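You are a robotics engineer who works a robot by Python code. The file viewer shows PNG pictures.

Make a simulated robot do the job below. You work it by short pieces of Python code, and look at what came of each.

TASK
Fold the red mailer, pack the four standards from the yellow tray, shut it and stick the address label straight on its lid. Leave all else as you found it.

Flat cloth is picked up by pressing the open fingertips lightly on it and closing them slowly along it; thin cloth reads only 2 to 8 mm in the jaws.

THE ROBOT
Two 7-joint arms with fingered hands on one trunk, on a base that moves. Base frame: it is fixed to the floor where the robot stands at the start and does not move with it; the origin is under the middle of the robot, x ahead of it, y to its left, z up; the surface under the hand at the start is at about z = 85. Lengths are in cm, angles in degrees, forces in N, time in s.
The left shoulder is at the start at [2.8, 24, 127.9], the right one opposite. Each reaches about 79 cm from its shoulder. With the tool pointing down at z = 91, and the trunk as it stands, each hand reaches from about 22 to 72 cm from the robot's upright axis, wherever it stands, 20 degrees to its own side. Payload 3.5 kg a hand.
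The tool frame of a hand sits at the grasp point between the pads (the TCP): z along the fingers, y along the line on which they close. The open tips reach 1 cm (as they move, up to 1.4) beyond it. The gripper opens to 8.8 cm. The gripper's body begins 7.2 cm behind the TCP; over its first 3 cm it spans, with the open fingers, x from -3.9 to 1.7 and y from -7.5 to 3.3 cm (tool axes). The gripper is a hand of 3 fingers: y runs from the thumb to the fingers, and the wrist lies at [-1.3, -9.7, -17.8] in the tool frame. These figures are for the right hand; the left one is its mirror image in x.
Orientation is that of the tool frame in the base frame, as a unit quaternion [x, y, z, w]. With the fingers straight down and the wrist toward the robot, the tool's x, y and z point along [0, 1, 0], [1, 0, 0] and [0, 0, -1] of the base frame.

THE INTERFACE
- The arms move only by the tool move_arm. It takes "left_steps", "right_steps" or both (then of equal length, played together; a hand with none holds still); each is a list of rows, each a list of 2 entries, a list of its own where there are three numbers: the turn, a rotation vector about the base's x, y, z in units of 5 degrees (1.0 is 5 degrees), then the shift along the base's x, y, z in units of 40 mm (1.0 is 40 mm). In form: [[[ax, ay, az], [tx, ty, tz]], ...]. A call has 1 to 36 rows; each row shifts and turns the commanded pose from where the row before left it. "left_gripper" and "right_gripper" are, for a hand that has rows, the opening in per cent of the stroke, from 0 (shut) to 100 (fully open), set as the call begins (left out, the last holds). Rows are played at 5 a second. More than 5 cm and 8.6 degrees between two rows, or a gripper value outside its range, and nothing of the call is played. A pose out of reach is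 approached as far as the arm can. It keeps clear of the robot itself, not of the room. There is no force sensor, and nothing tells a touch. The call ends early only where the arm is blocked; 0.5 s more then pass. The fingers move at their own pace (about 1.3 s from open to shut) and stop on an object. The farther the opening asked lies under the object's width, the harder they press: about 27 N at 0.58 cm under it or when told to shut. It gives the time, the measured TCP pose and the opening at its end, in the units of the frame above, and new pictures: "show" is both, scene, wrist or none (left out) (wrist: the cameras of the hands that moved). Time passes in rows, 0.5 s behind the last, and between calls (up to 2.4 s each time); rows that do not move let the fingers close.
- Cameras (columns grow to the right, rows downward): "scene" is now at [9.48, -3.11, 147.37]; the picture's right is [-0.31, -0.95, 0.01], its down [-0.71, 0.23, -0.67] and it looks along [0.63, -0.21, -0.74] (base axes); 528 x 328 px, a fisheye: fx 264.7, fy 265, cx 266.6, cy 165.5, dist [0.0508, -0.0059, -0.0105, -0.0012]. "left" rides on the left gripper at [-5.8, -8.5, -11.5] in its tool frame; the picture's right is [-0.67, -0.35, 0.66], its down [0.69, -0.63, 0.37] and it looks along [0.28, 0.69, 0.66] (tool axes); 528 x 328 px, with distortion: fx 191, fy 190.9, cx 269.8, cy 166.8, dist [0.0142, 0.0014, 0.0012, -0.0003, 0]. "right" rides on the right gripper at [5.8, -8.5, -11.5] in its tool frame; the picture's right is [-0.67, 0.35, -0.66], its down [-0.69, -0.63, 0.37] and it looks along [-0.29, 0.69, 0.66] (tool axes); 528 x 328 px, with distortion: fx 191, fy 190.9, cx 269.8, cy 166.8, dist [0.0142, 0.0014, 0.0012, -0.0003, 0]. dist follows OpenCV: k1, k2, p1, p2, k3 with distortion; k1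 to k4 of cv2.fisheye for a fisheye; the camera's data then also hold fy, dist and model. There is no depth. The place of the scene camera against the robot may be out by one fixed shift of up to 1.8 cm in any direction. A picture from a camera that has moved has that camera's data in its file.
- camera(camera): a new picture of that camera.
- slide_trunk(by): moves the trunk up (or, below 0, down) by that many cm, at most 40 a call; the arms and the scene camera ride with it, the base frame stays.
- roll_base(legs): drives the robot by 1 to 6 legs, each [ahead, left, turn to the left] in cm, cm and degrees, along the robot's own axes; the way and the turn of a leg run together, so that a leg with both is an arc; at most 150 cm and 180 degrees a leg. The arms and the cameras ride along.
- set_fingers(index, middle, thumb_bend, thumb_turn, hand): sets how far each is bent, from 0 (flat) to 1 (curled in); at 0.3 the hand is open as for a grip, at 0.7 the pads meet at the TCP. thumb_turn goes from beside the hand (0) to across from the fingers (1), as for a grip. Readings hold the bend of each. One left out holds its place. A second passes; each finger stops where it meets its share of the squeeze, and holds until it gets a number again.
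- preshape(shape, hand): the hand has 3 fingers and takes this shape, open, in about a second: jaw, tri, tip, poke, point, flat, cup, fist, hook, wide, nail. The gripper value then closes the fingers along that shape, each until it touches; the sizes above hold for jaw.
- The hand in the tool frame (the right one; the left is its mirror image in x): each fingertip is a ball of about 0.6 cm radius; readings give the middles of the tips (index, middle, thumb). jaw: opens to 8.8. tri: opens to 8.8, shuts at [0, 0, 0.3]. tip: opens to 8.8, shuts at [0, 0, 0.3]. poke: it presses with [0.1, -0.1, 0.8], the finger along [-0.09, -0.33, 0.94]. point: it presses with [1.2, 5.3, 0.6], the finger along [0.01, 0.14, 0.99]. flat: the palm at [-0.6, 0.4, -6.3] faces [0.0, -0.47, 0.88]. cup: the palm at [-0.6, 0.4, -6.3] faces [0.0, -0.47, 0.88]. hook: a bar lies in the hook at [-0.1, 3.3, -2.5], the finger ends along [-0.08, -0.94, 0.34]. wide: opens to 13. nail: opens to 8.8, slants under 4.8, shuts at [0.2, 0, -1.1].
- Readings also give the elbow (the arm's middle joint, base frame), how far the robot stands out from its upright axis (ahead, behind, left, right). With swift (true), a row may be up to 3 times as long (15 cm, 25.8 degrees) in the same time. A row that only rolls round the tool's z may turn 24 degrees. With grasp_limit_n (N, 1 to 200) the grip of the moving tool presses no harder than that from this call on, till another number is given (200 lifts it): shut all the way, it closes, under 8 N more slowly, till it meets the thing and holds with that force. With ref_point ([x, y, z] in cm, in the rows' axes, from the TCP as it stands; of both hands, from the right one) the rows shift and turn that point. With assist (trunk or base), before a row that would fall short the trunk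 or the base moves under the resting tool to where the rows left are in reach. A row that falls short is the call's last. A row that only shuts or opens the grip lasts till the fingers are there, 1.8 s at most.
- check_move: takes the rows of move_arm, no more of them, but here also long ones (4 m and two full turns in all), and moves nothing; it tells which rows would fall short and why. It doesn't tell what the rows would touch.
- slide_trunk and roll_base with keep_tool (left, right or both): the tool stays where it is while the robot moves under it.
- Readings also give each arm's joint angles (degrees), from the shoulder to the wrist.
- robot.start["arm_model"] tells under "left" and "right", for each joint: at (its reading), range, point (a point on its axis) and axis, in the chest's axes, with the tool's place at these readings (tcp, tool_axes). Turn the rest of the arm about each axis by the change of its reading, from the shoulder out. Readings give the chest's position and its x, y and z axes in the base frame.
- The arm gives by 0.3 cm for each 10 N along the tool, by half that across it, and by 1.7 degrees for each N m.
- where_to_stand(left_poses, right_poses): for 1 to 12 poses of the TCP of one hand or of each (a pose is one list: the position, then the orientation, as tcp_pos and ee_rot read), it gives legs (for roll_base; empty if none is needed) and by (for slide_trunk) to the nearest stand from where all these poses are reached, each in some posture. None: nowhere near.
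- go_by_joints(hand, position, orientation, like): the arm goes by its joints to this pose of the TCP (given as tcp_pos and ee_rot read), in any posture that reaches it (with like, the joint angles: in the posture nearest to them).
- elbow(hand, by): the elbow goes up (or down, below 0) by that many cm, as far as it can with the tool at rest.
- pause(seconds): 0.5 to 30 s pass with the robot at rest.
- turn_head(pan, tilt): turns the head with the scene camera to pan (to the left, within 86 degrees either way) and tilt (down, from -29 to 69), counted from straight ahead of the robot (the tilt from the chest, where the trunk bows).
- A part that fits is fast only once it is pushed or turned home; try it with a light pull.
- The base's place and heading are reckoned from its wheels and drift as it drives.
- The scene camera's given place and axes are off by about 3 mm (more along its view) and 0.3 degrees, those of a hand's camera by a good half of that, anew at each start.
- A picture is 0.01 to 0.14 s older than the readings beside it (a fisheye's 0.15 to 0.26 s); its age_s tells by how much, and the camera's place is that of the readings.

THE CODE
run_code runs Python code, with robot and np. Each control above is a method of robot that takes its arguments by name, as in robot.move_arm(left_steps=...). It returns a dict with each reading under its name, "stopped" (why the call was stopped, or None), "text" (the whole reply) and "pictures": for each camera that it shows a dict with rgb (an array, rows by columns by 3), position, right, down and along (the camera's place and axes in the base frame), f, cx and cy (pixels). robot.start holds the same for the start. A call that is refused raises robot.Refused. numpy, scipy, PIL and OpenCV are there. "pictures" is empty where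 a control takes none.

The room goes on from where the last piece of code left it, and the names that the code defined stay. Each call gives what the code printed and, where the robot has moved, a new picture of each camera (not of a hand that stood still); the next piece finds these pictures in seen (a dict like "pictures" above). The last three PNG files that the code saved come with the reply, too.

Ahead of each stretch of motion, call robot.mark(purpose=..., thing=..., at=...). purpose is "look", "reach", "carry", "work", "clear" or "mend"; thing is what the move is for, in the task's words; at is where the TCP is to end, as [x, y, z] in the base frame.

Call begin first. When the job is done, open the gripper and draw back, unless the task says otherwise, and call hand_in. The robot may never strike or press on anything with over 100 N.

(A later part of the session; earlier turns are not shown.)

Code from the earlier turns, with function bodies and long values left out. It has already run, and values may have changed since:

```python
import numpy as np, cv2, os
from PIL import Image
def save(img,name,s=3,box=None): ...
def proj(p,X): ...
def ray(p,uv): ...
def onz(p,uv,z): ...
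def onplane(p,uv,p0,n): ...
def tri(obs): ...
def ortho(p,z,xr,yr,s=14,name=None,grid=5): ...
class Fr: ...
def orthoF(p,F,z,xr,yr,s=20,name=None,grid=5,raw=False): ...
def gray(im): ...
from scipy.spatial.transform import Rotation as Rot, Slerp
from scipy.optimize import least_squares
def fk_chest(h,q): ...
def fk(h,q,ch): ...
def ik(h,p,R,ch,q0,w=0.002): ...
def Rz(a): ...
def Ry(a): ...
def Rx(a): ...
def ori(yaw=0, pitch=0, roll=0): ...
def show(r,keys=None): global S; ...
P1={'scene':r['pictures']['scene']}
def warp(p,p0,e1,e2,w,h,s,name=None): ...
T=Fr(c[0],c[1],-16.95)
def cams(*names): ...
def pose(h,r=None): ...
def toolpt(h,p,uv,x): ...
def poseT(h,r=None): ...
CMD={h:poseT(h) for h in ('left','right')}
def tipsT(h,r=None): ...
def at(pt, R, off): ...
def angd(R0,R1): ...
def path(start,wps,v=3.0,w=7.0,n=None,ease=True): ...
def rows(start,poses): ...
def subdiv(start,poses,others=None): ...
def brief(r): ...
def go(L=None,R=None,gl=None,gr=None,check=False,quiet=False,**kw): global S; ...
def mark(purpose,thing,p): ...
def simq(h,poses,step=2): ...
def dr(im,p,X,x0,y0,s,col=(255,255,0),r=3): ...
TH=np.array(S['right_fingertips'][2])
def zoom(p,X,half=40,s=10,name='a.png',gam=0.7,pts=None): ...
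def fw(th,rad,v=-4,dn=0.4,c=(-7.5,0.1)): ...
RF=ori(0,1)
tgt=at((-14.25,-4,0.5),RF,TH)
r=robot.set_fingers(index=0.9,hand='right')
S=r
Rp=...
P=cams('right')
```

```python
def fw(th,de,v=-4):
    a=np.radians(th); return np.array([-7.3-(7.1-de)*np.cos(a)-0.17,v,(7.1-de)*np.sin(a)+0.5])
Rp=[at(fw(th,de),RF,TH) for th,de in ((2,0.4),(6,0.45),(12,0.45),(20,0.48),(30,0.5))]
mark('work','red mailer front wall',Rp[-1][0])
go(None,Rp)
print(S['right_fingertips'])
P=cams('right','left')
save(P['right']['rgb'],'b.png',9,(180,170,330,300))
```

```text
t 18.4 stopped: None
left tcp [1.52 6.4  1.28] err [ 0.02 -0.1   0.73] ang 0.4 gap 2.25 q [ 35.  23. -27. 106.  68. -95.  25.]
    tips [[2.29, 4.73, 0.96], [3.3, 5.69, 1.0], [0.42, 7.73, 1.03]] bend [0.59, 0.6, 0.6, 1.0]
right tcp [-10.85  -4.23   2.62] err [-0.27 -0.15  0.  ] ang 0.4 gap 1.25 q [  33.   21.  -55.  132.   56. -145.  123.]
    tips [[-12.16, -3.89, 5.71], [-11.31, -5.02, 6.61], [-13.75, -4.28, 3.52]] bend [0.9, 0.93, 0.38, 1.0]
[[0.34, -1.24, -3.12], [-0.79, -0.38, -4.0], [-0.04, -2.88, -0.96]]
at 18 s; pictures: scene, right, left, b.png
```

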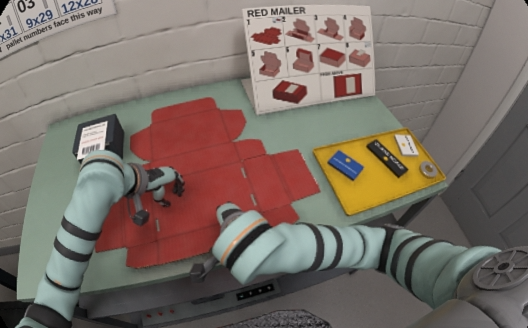

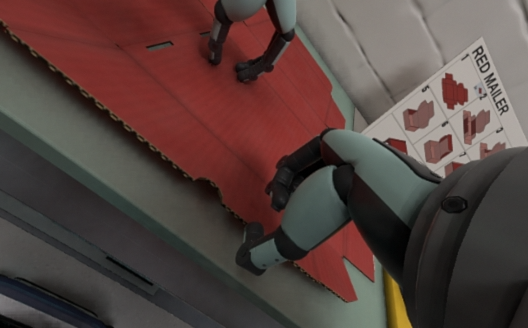

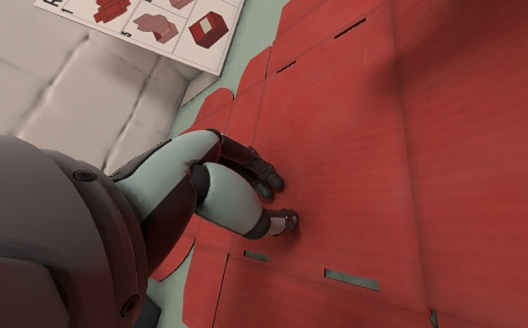

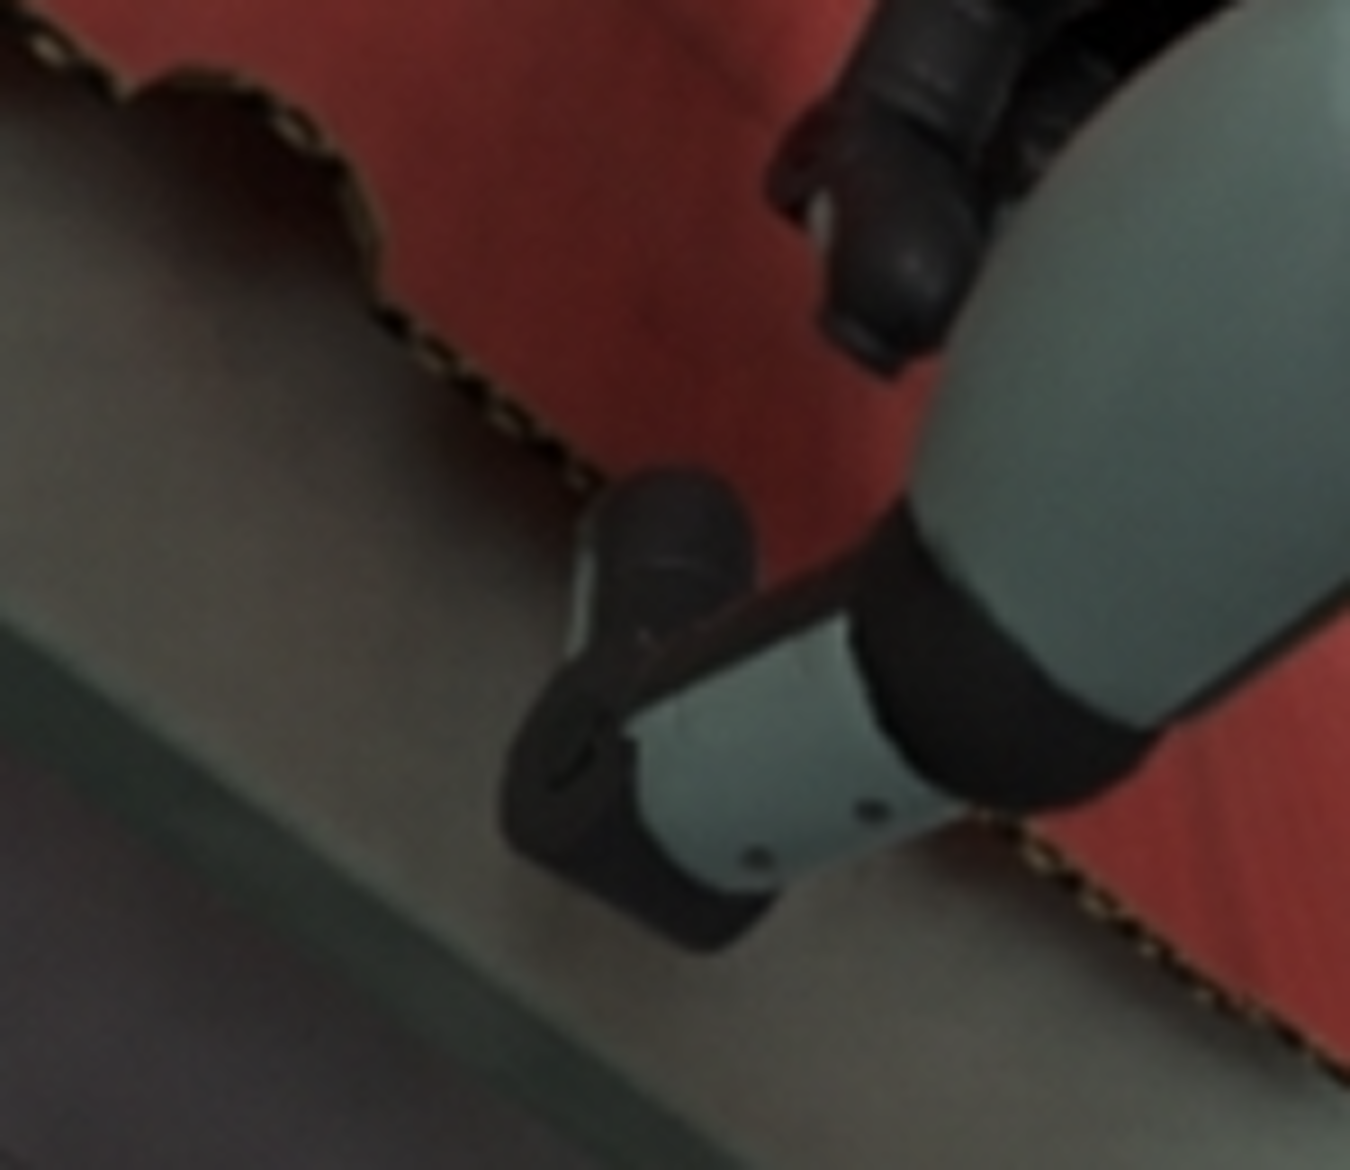

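```python
HU,HV,WH=7.5,11.65,7.1
def mir(poly): return [(u,-v) for u,v in poly]
PAN={}
def addp(n,par,poly,h0,h1): PAN[n]=dict(par=par,poly=np.array([(u,v,0) for u,v in poly],float),h0=np.array(h0+(0,),float),ax=np.array(h1+(0,),float))
addp('base',None,[(-HU,-HV),(HU,-HV),(HU,HV),(-HU,HV)],(0,0),(1,0))
addp('front','base',[(-7.5,-11.3),(-14.6,-11.3),(-14.6,-1.05),(-13.9,-0.8),(-13.55,0),(-13.9,0.8),(-14.6,1.05),(-14.6,11.3),(-7.5,11.3)],(-7.5,0),(0,1))
addp('back','base',[(7.5,-11.3),(14.6,-11.3),(14.6,11.3),(7.5,11.3)],(7.5,0),(0,-1))
addp('lid','back',[(14.6,-10.4),(29.15,-10.4),(29.15,10.4),(14.6,10.4)],(14.6,0),(0,-1))
addp('tuck','lid',[(29.15,-9.9),(34.1,-9.9),(35.1,-9.4),(35.55,-8.4),(35.55,8.4),(35.1,9.4),(34.1,9.9),(29.15,9.9)],(29.15,0),(0,-1))
for s,sg in (('L',1),('R',-1)):
    f=(lambda p:p) if sg>0 else mir
    addp('ef'+s,'front',f([(-7.75,11.3),(-7.75,17.9),(-8.1,18.3),(-12.7,18.3),(-14.05,15.8),(-14.35,11.3)]),(0,11.3*sg),(sg,0))
    addp('eb'+s,'back',f([(7.75,11.3),(7.75,17.9),(8.1,18.3),(12.7,18.3),(14.05,15.8),(14.35,11.3)]),(0,11.3*sg),(sg,0))
    addp('side'+s,'base',f([(-7.55,11.65),(-7.55,18.75),(7.55,18.75),(7.55,11.65)]),(0,11.65*sg),(sg,0))
    addp('sp'+s,'side'+s,f([(-7.15,18.75),(-7.15,19.35),(7.15,19.35),(7.15,18.75)]),(0,18.75*sg),(sg,0))
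    addp('in'+s,'sp'+s,f([(-7.15,19.35),(-6.85,26.3),(6.85,26.3),(7.15,19.35)]),(0,19.35*sg),(sg,0))
    addp('fl'+s,'lid',f([(14.8,10.4),(15.1,11.6),(16.0,13.0),(17.7,14.7),(21.0,16.6),(26.2,16.6),(28.5,10.4)]),(0,10.4*sg),(sg,0))
M=dict(u=0.,v=0.,yaw=0.,**{n:0. for n in PAN if n!='base'})
def tf(M,n):
    if n=='base': return Rz(M['yaw']),np.array([M['u'],M['v'],0.1])
    R,t=tf(M,PAN[n]['par']); Q=Rot.from_rotvec(PAN[n]['ax']*np.radians(M[n])).as_matrix(); h=PAN[n]['h0']
    return R@Q,R@(h-Q@h)+t
def mp(M,n,uvw):
    R,t=tf(M,n); x=np.array(uvw,float)
    if x.shape[-1]==2: x=np.concatenate([x,np.zeros(x.shape[:-1]+(1,))],-1)
    return x@R.T+t
SLOTS=[[(u0,sg*10.7),(u1,sg*10.7),(u1,sg*11.25),(u0,sg*11.25)] for sg in (1,-1) for u0,u1 in ((2.45,5.45),(-5.45,-2.45))]
def overlay(p,M,name=None,s=3,box=None,gam=0.8,extra=None):
    x0,y0,x1,y1=box or (0,0,528,328)
    im=cv2.resize(np.ascontiguousarray(p['rgb'][y0:y1,x0:x1]),None,fx=s,fy=s,interpolation=cv2.INTER_CUBIC)
    im=np.clip((im/255.)**gam*260,0,255).astype(np.uint8)
    polys=[mp(M,n,PAN[n]['poly']) for n in PAN]+[mp(M,'base',q) for q in SLOTS]
    for X in polys:
        for a,b in zip(X,np.roll(X,-1,0)):
            k=max(2,int(np.linalg.norm(b-a)*2.5)); uv=proj(p,T.w(np.linspace(a,b,k)))
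            for q in uv:
                if q[0]>-1e3: cv2.circle(im,(int((q[0]-x0+.5)*s),int((q[1]-y0+.5)*s)),1,(0,255,255),-1)
    for q in (extra if extra is not None else []): dr(im,p,T.w(q),x0,y0,s,(0,255,0),3)
    if name: Image.fromarray(im).save(name)
    return im
def fit(M,free,obs):
    def f(x):
        m=dict(M); m.update(zip(free,x))
        return np.concatenate([proj(p,T.w(mp(m,n,q)))-np.array(uv) for p,n,q,uv in obs])
    r=least_squares(f,[M[k] for k in free]); m=dict(M); m.update(zip(free,map(float,r.x)))
    print({k:round(m[k],2) for k in free},'res',np.round(r.fun,1)); return m
# scene camera offset from the first pictures
def fixscene(p,d=None):
    q=dict(p); q['position']=p['position']+(SOFF if d is None else d); return q
def redm(im):
    im=im.astype(np.float32); return np.clip(((im[...,0]-im[...,1])/(im.sum(-1)+15)-0.04)/0.16,0,1)
def edgefit(p,M,free,segs,rng=4,it=3,verbose=True,off=False):
    # segs: (panel,a,b,side) outline pieces that border on non-red; side: a point inside the panel
    m=dict(M); G=cv2.GaussianBlur(redm(p['rgb']),(0,0),0.7); d=np.zeros(3)
    for _ in range(it):
        O=[]
        pp=dict(p); pp['position']=p['position']+d
        for n,a,b in segs:
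            a=np.array(a,float);b=np.array(b,float); c=PAN[n]['poly'][:,:2].mean(0)
            for t in np.linspace(0.1,0.9,max(2,int(np.linalg.norm(b-a)*1.5))):
                q=a+(b-a)*t; uv=proj(pp,T.w(mp(m,n,q))); u2=proj(pp,T.w(mp(m,n,q+(b-a)*0.01)))
                if not(5<uv[0]<522 and 5<uv[1]<322): continue
                tn=(u2-uv)/np.linalg.norm(u2-uv); nn=np.array([tn[1],-tn[0]])
                if (proj(pp,T.w(mp(m,n,q+(c-q)*0.05)))-uv)@nn>0: nn=-nn
                ss=np.arange(-rng,rng+.01,0.25); xy=(uv+ss[:,None]*nn).astype(np.float32)
                g=cv2.remap(G,xy[None,:,0].copy(),xy[None,:,1].copy(),cv2.INTER_LINEAR)[0]
                if g[:3].mean()<0.6 or g[-3:].mean()>0.25: continue
                k=np.argmax(g<0.5); O.append((n,q,uv+nn*(ss[k]-0.25*(0.5-g[k])/(g[k-1]-g[k]+1e-9)),nn))
        def f(x):
            mm=dict(m); mm.update(zip(free,x)); p2=dict(p); p2['position']=p['position']+(x[len(free):] if off else d)
            TF={n:tf(mm,n) for n in set(o[0] for o in O)}
            X=np.array([TF[o[0]][0]@np.r_[o[1],0]+TF[o[0]][1] for o in O])
            return ((proj(p2,T.w(X))-np.array([o[2] for o in O]))*np.array([o[3] for o in O])).sum(1)
        r=least_squares(f,[m[k] for k in free]+(list(d) if off else []),loss='soft_l1',f_scale=0.5)
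        m.update(zip(free,map(float,r.x)))
        if off: d=r.x[len(free):]
    if verbose: print({k:round(m[k],2) for k in free},'n',len(O),'rms %.2f'%np.sqrt((r.fun**2).mean()),d)
    return (m,d) if off else m
def outline(names):
    out=[]
    for n in names:
        q=PAN[n]['poly'][:,:2]; out+=[(n,a,b) for a,b in zip(q,np.roll(q,-1,0))]
    return out
ALL=outline(list(PAN))
M1=edgefit(P1['left'],M,['u','v','yaw'],ALL); M1r=edgefit(P1['right'],M,['u','v','yaw'],ALL)
_,SOFF=edgefit(P1['scene'],M,[],ALL,off=True)
P=cams(); Ps=fixscene(P['scene'])
M['front']=27; M['yaw']=2
M=edgefit(Ps,M,['u','v','yaw','front'],ALL,rng=5)
overlay(Ps,M,'a.png',5,(70,80,350,300)); overlay(P['left'],M,'b.png'); overlay(P['right'],M,'c.png')
```

```text
{'u': 0.16, 'v': -0.01, 'yaw': -0.16} n 217 rms 0.68 [0. 0. 0.]
{'u': -0.05, 'v': 0.15, 'yaw': -0.09} n 99 rms 0.38 [0. 0. 0.]
{} n 230 rms 0.67 [ 0.16 -0.43  0.09]
{'u': 0.32, 'v': 0.01, 'yaw': 1.74, 'front': 23.52} n 237 rms 0.87 [0. 0. 0.]
at 18 s; pictures: a.png, b.png, c.png
```

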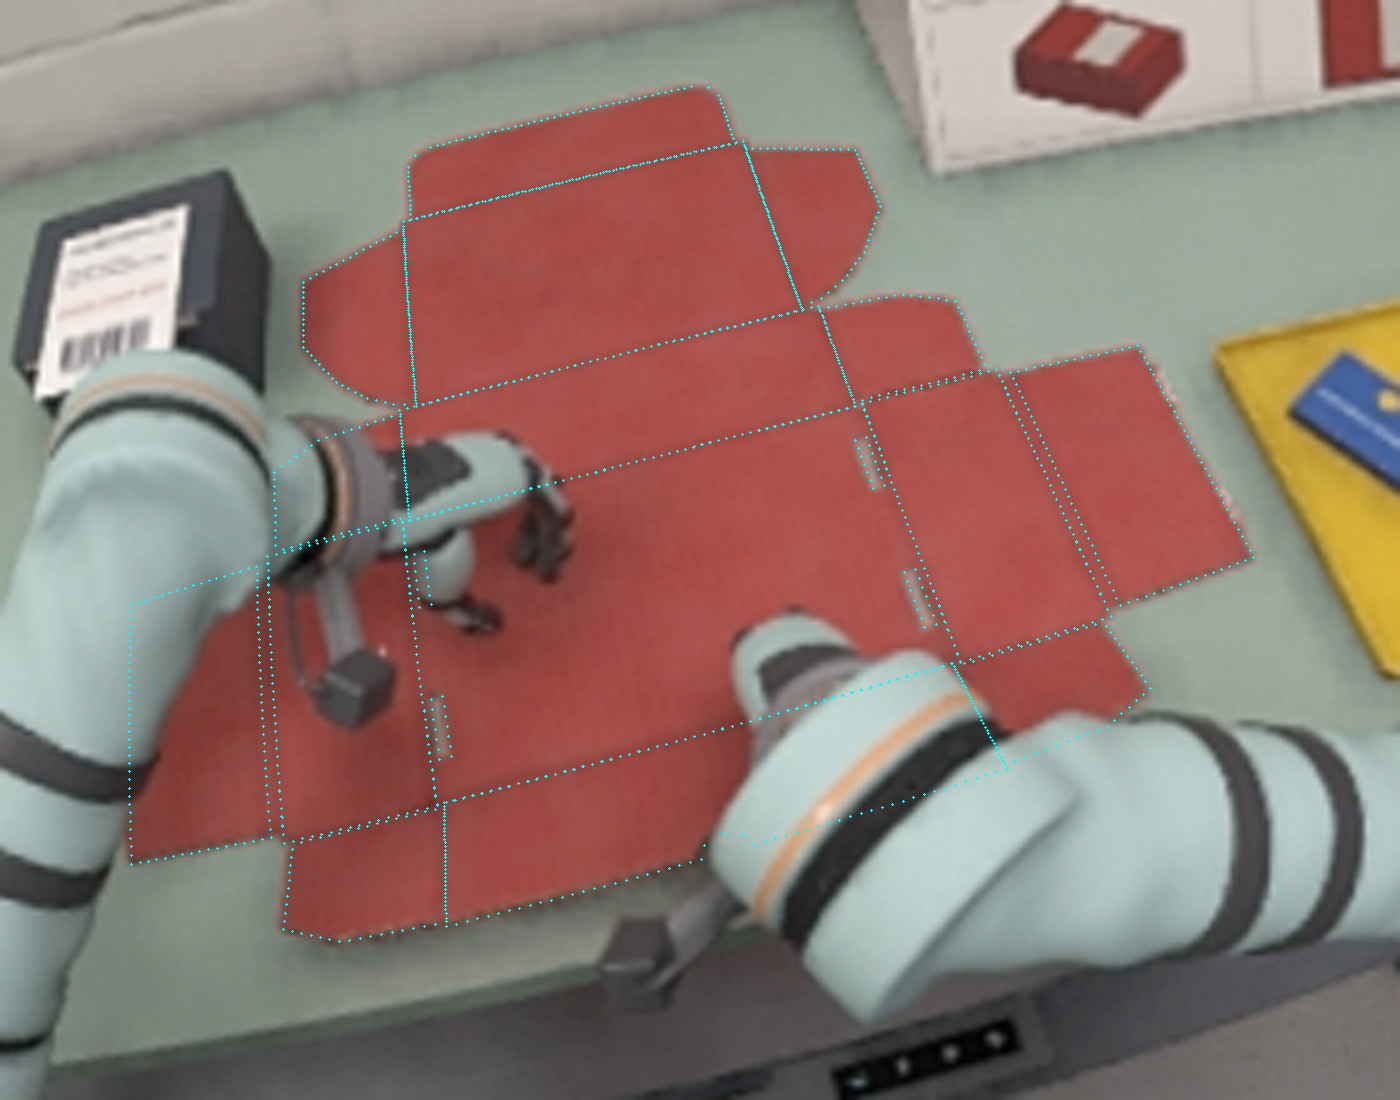

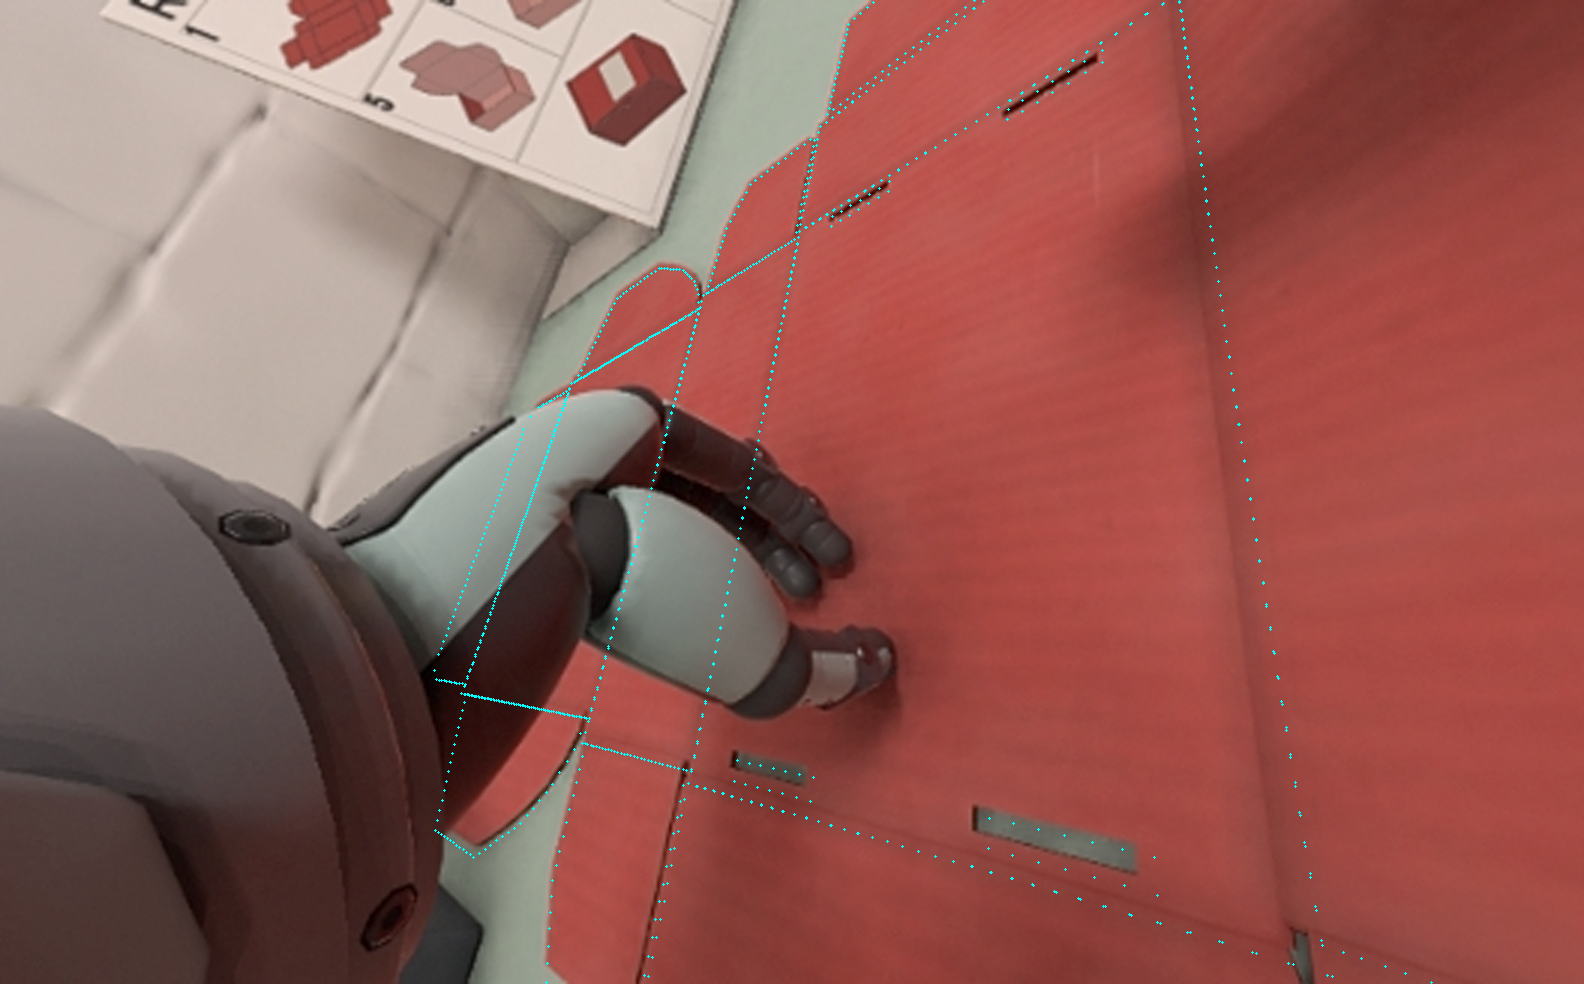

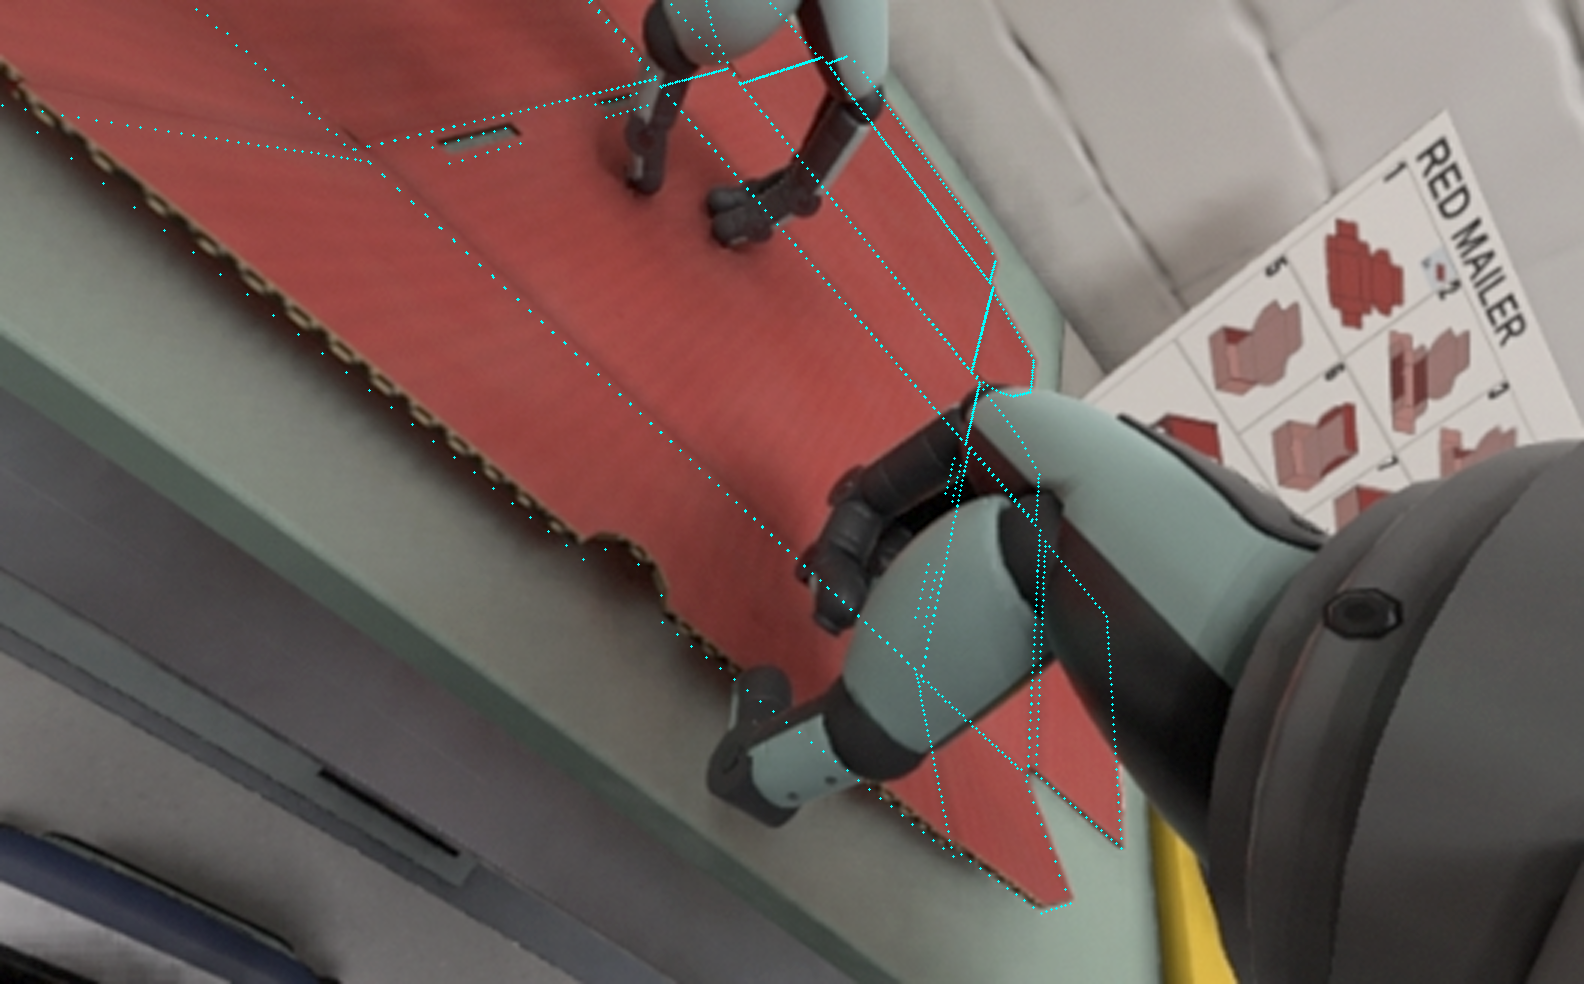

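```python
def fw2(th,rad,v=-4):
    a=np.radians(th); return np.array([-7.05-rad*np.cos(a),v,0.15+rad*np.sin(a)])
ths=[36,43,51,59,67,75,83,91,98,104,109,113,115]
rads=np.interp(ths,[30,60,90,115],[7.14,7.25,7.15,6.6])
Rp=[at(fw2(th,ra),RF,TH) for th,ra in zip(ths,rads)]
go(None,Rp,check=True)
mark('work','red mailer front wall',Rp[-1][0])
go(None,Rp)
print(S['right_fingertips'])
P=cams(); Ps=fixscene(P['scene'])
M['front']=112
overlay(Ps,M,'a.png',5,(70,80,350,300)); overlay(P['left'],M,'b.png'); overlay(P['right'],M,'c.png')
```

```text
right 13 rows; max step 1.0 cm 0.0 deg
every row is in reach
right fingertips at the last pose, as now bent (base frame): [[48.9, -34.7, 93.3], [49.5, -36.1, 94.1], [47.2, -34.7, 91.1]]
t 21.3 stopped: None
left tcp [1.34 6.51 1.25] err [-0.16  0.01  0.7 ] ang 0.4 gap 2.01 q [ 35.  23. -27. 106.  68. -95.  25.]
    tips [[1.89, 5.25, 0.93], [3.04, 5.85, 1.03], [0.44, 7.65, 0.99]] bend [0.63, 0.61, 0.61, 1.0]
right tcp [-1.82 -4.08  5.13] err [-0.17 -0.    0.18] ang 0.3 gap 1.06 q [  44.   23.  -46.  119.   59. -132.  111.]
    tips [[-3.12, -3.74, 8.23], [-2.27, -4.87, 9.12], [-4.6, -3.95, 6.26]] bend [0.9, 0.93, 0.38, 1.0]
[[0.34, -1.24, -3.12], [-0.79, -0.38, -4.0], [0.14, -2.76, -1.18]]
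at 21 s; pictures: scene, right, a.png, b.png, c.png
```

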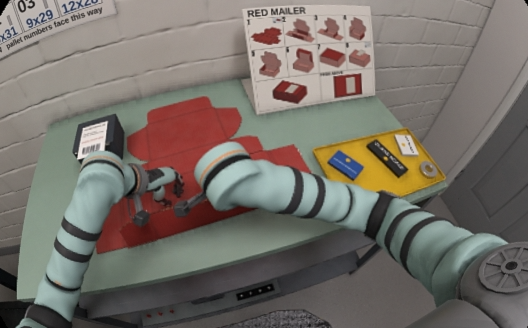

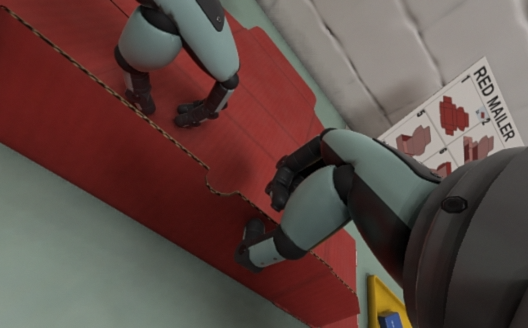

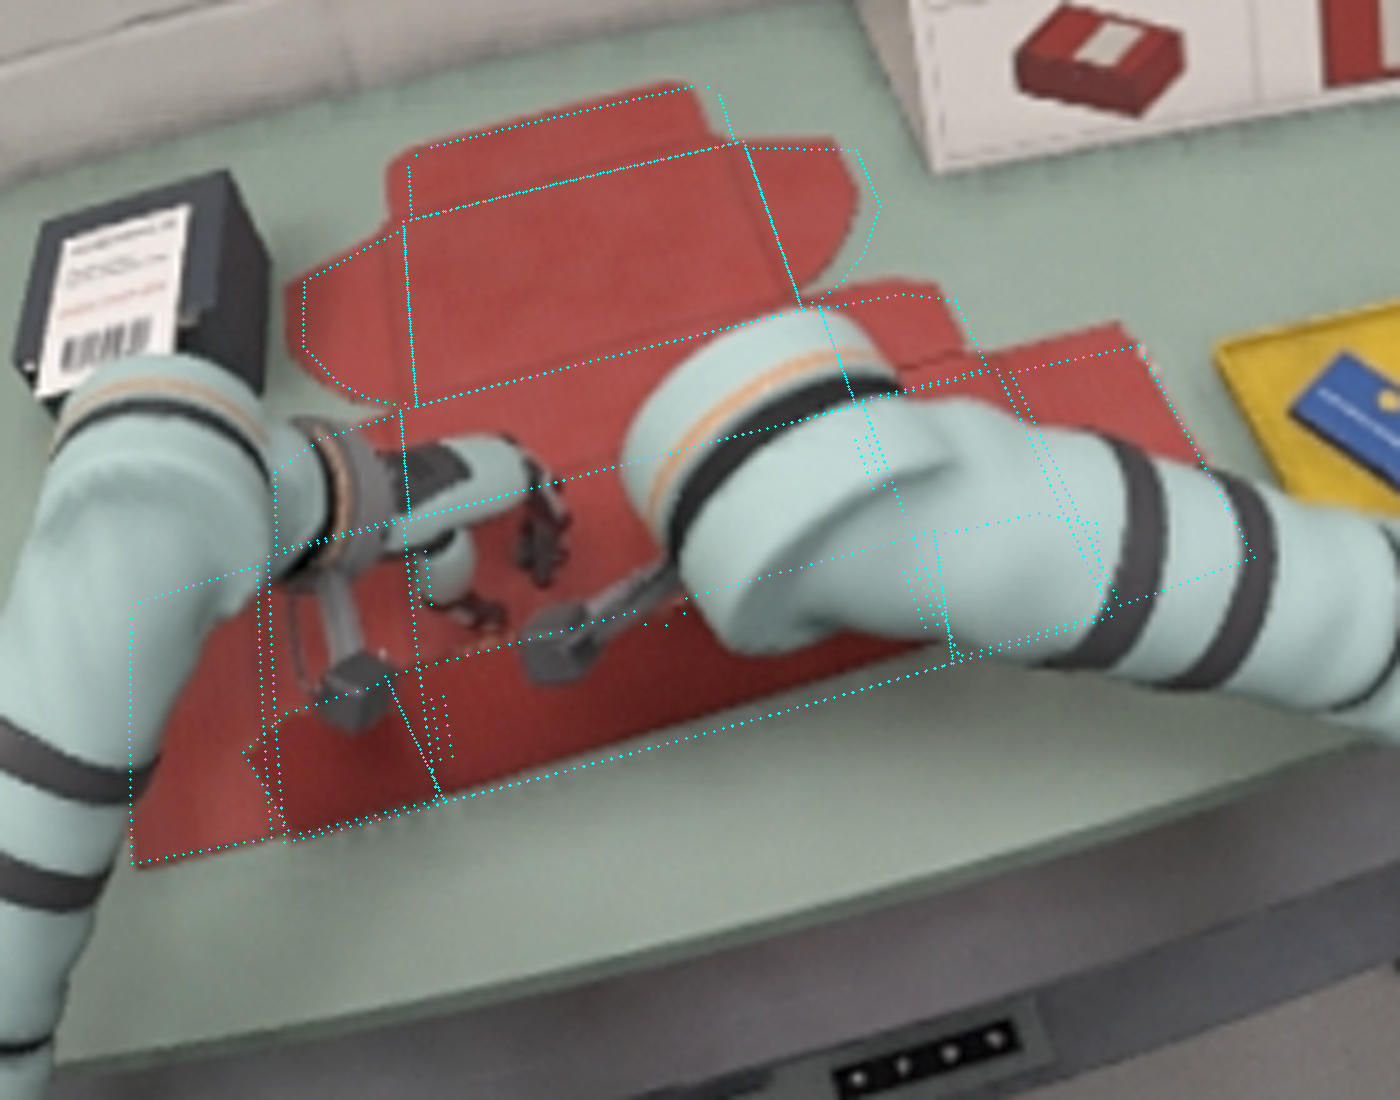

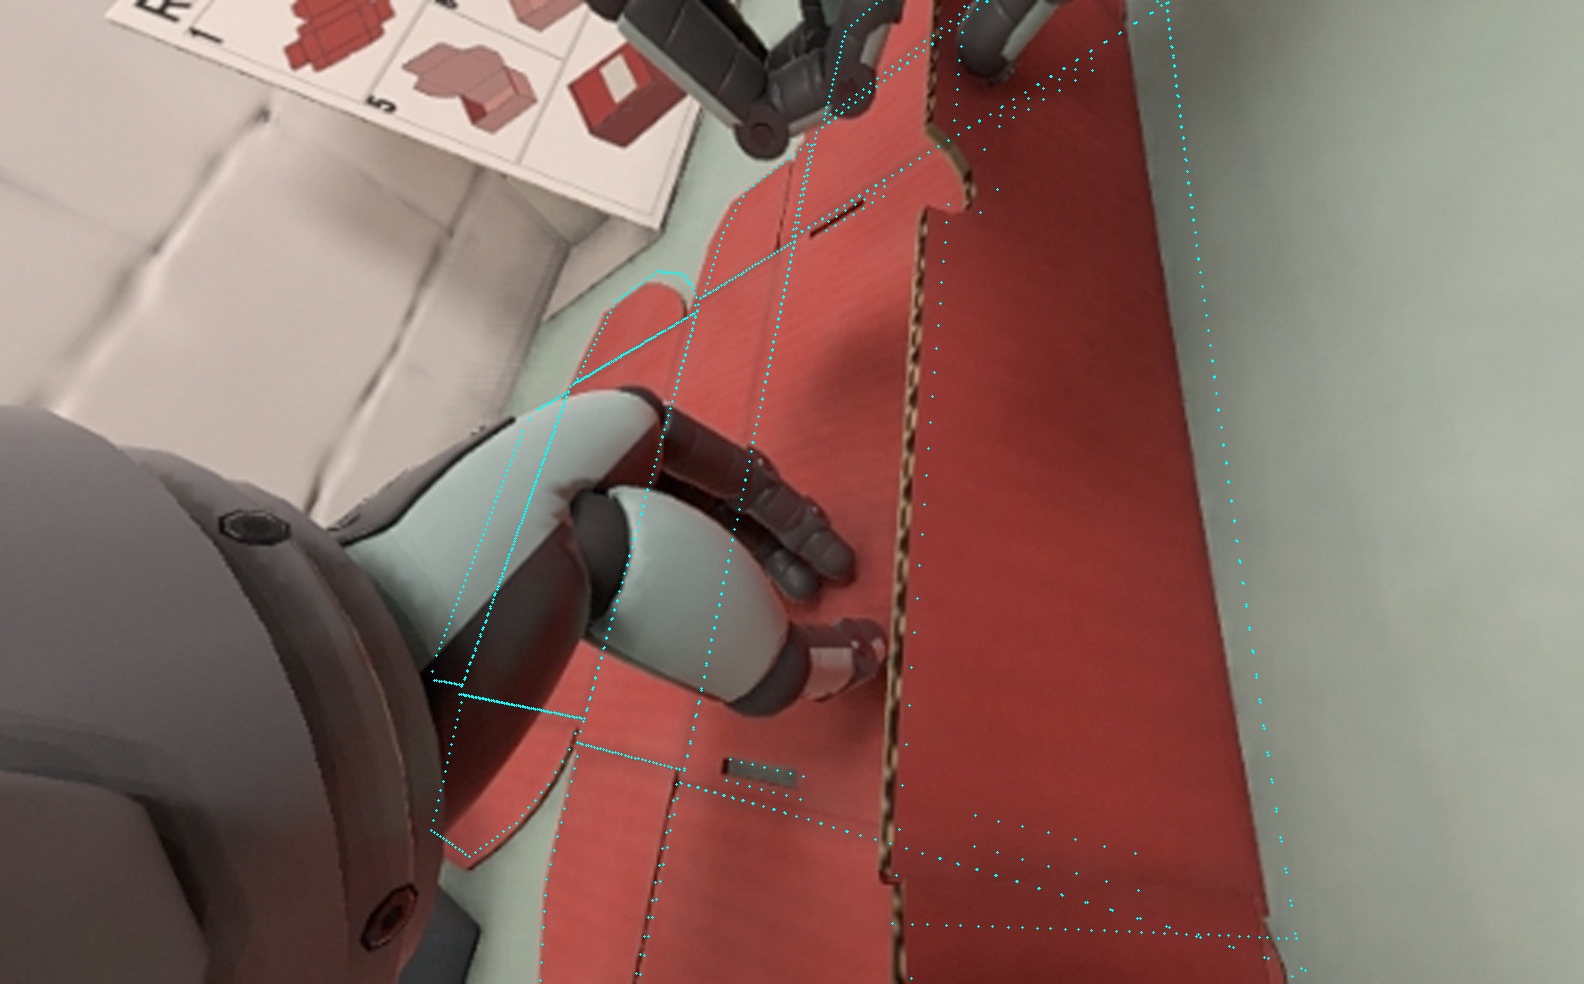

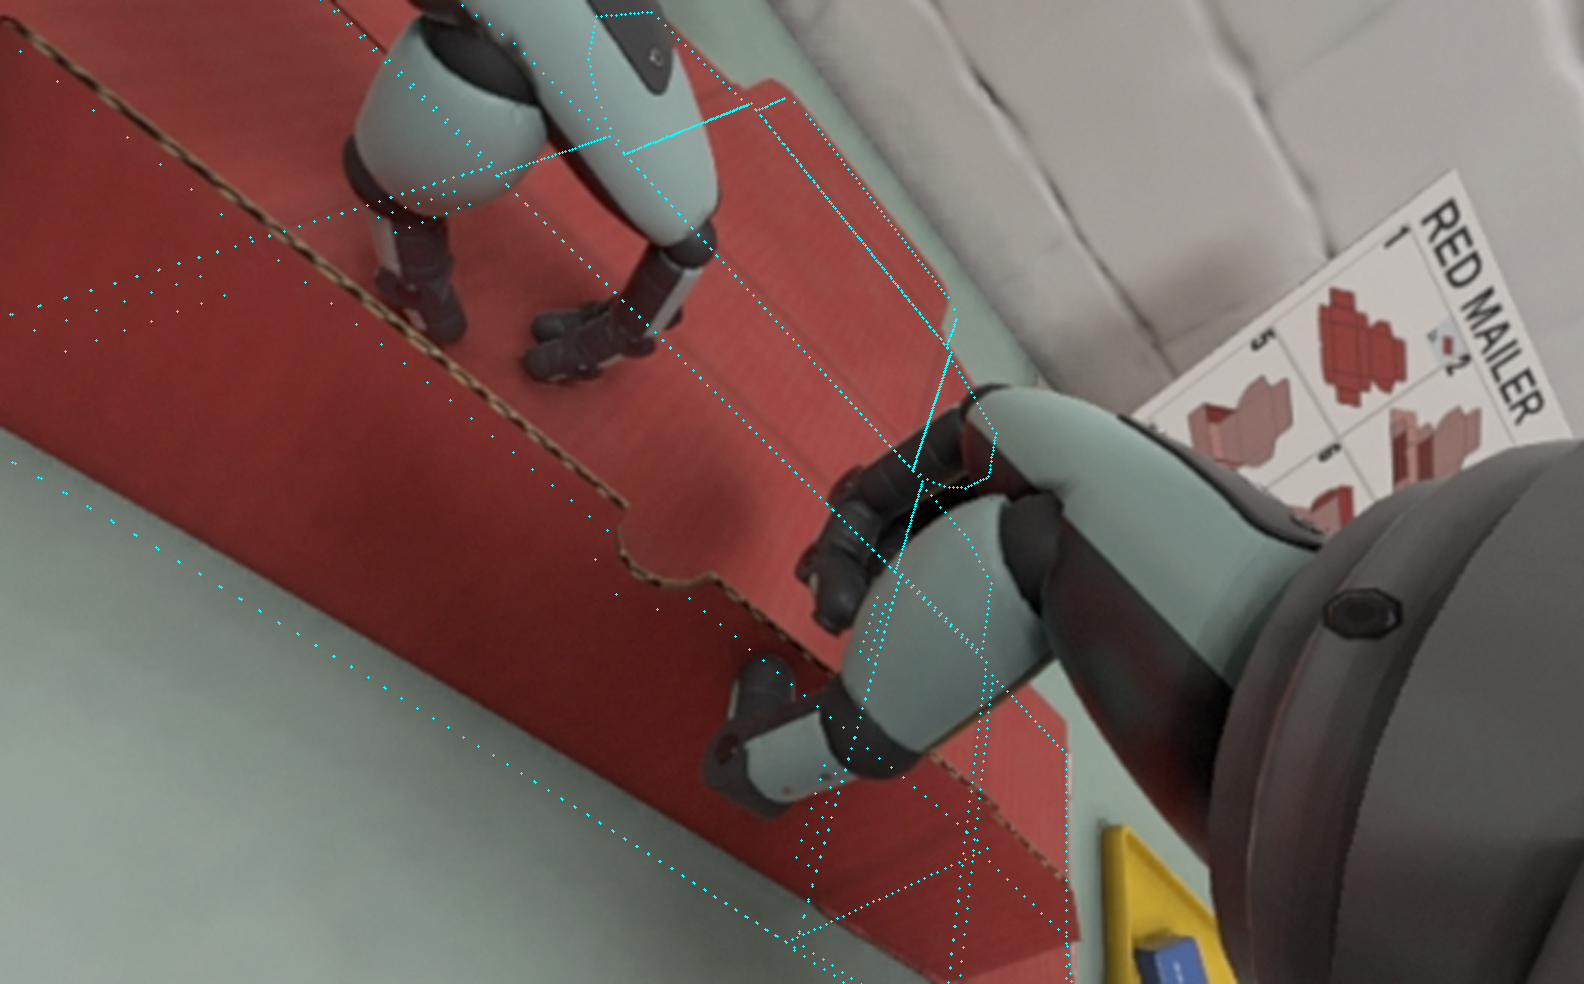

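```python
Rp=path(CMD['right'],[at((-7.0,-4,6.7),RF,TH),at((-9.3,-4,6.7),RF,TH)],n=6)
mark('clear','red mailer front wall',Rp[-1][0])
go(None,Rp)
P=cams(); Ps=fixscene(P['scene'])
M.update(u=0.7,v=0.2,yaw=4.3,front=90)
M=edgefit(Ps,M,['u','v','yaw'],outline(['lid','tuck','flL','flR','ebR','inR','inL','sideL','base']),rng=5)
overlay(Ps,M,'a.png',5,(70,80,350,300)); overlay(P['left'],M,'b.png'); overlay(P['right'],M,'c.png')
```

```text
t 22.8 stopped: None
left tcp [1.34 6.5  1.25] err [-0.16 -0.    0.7 ] ang 0.4 gap 2.01 q [ 35.  23. -27. 106.  68. -95.  25.]
    tips [[1.89, 5.24, 0.93], [3.05, 5.84, 1.02], [0.45, 7.64, 0.99]] bend [0.63, 0.61, 0.61, 1.0]
right tcp [-6.72 -4.32  5.74] err [-0.03 -0.24  0.22] ang 0.4 gap 1.06 q [  38.   20.  -47.  128.   63. -146.  119.]
    tips [[-8.03, -4.0, 8.83], [-7.19, -5.13, 9.73], [-9.38, -4.22, 6.76]] bend [0.9, 0.93, 0.38, 1.0]
{'u': 1.08, 'v': 0.02, 'yaw': 4.19} n 196 rms 1.00 [0. 0. 0.]
at 23 s; pictures: scene, right, a.png, b.png, c.png
```

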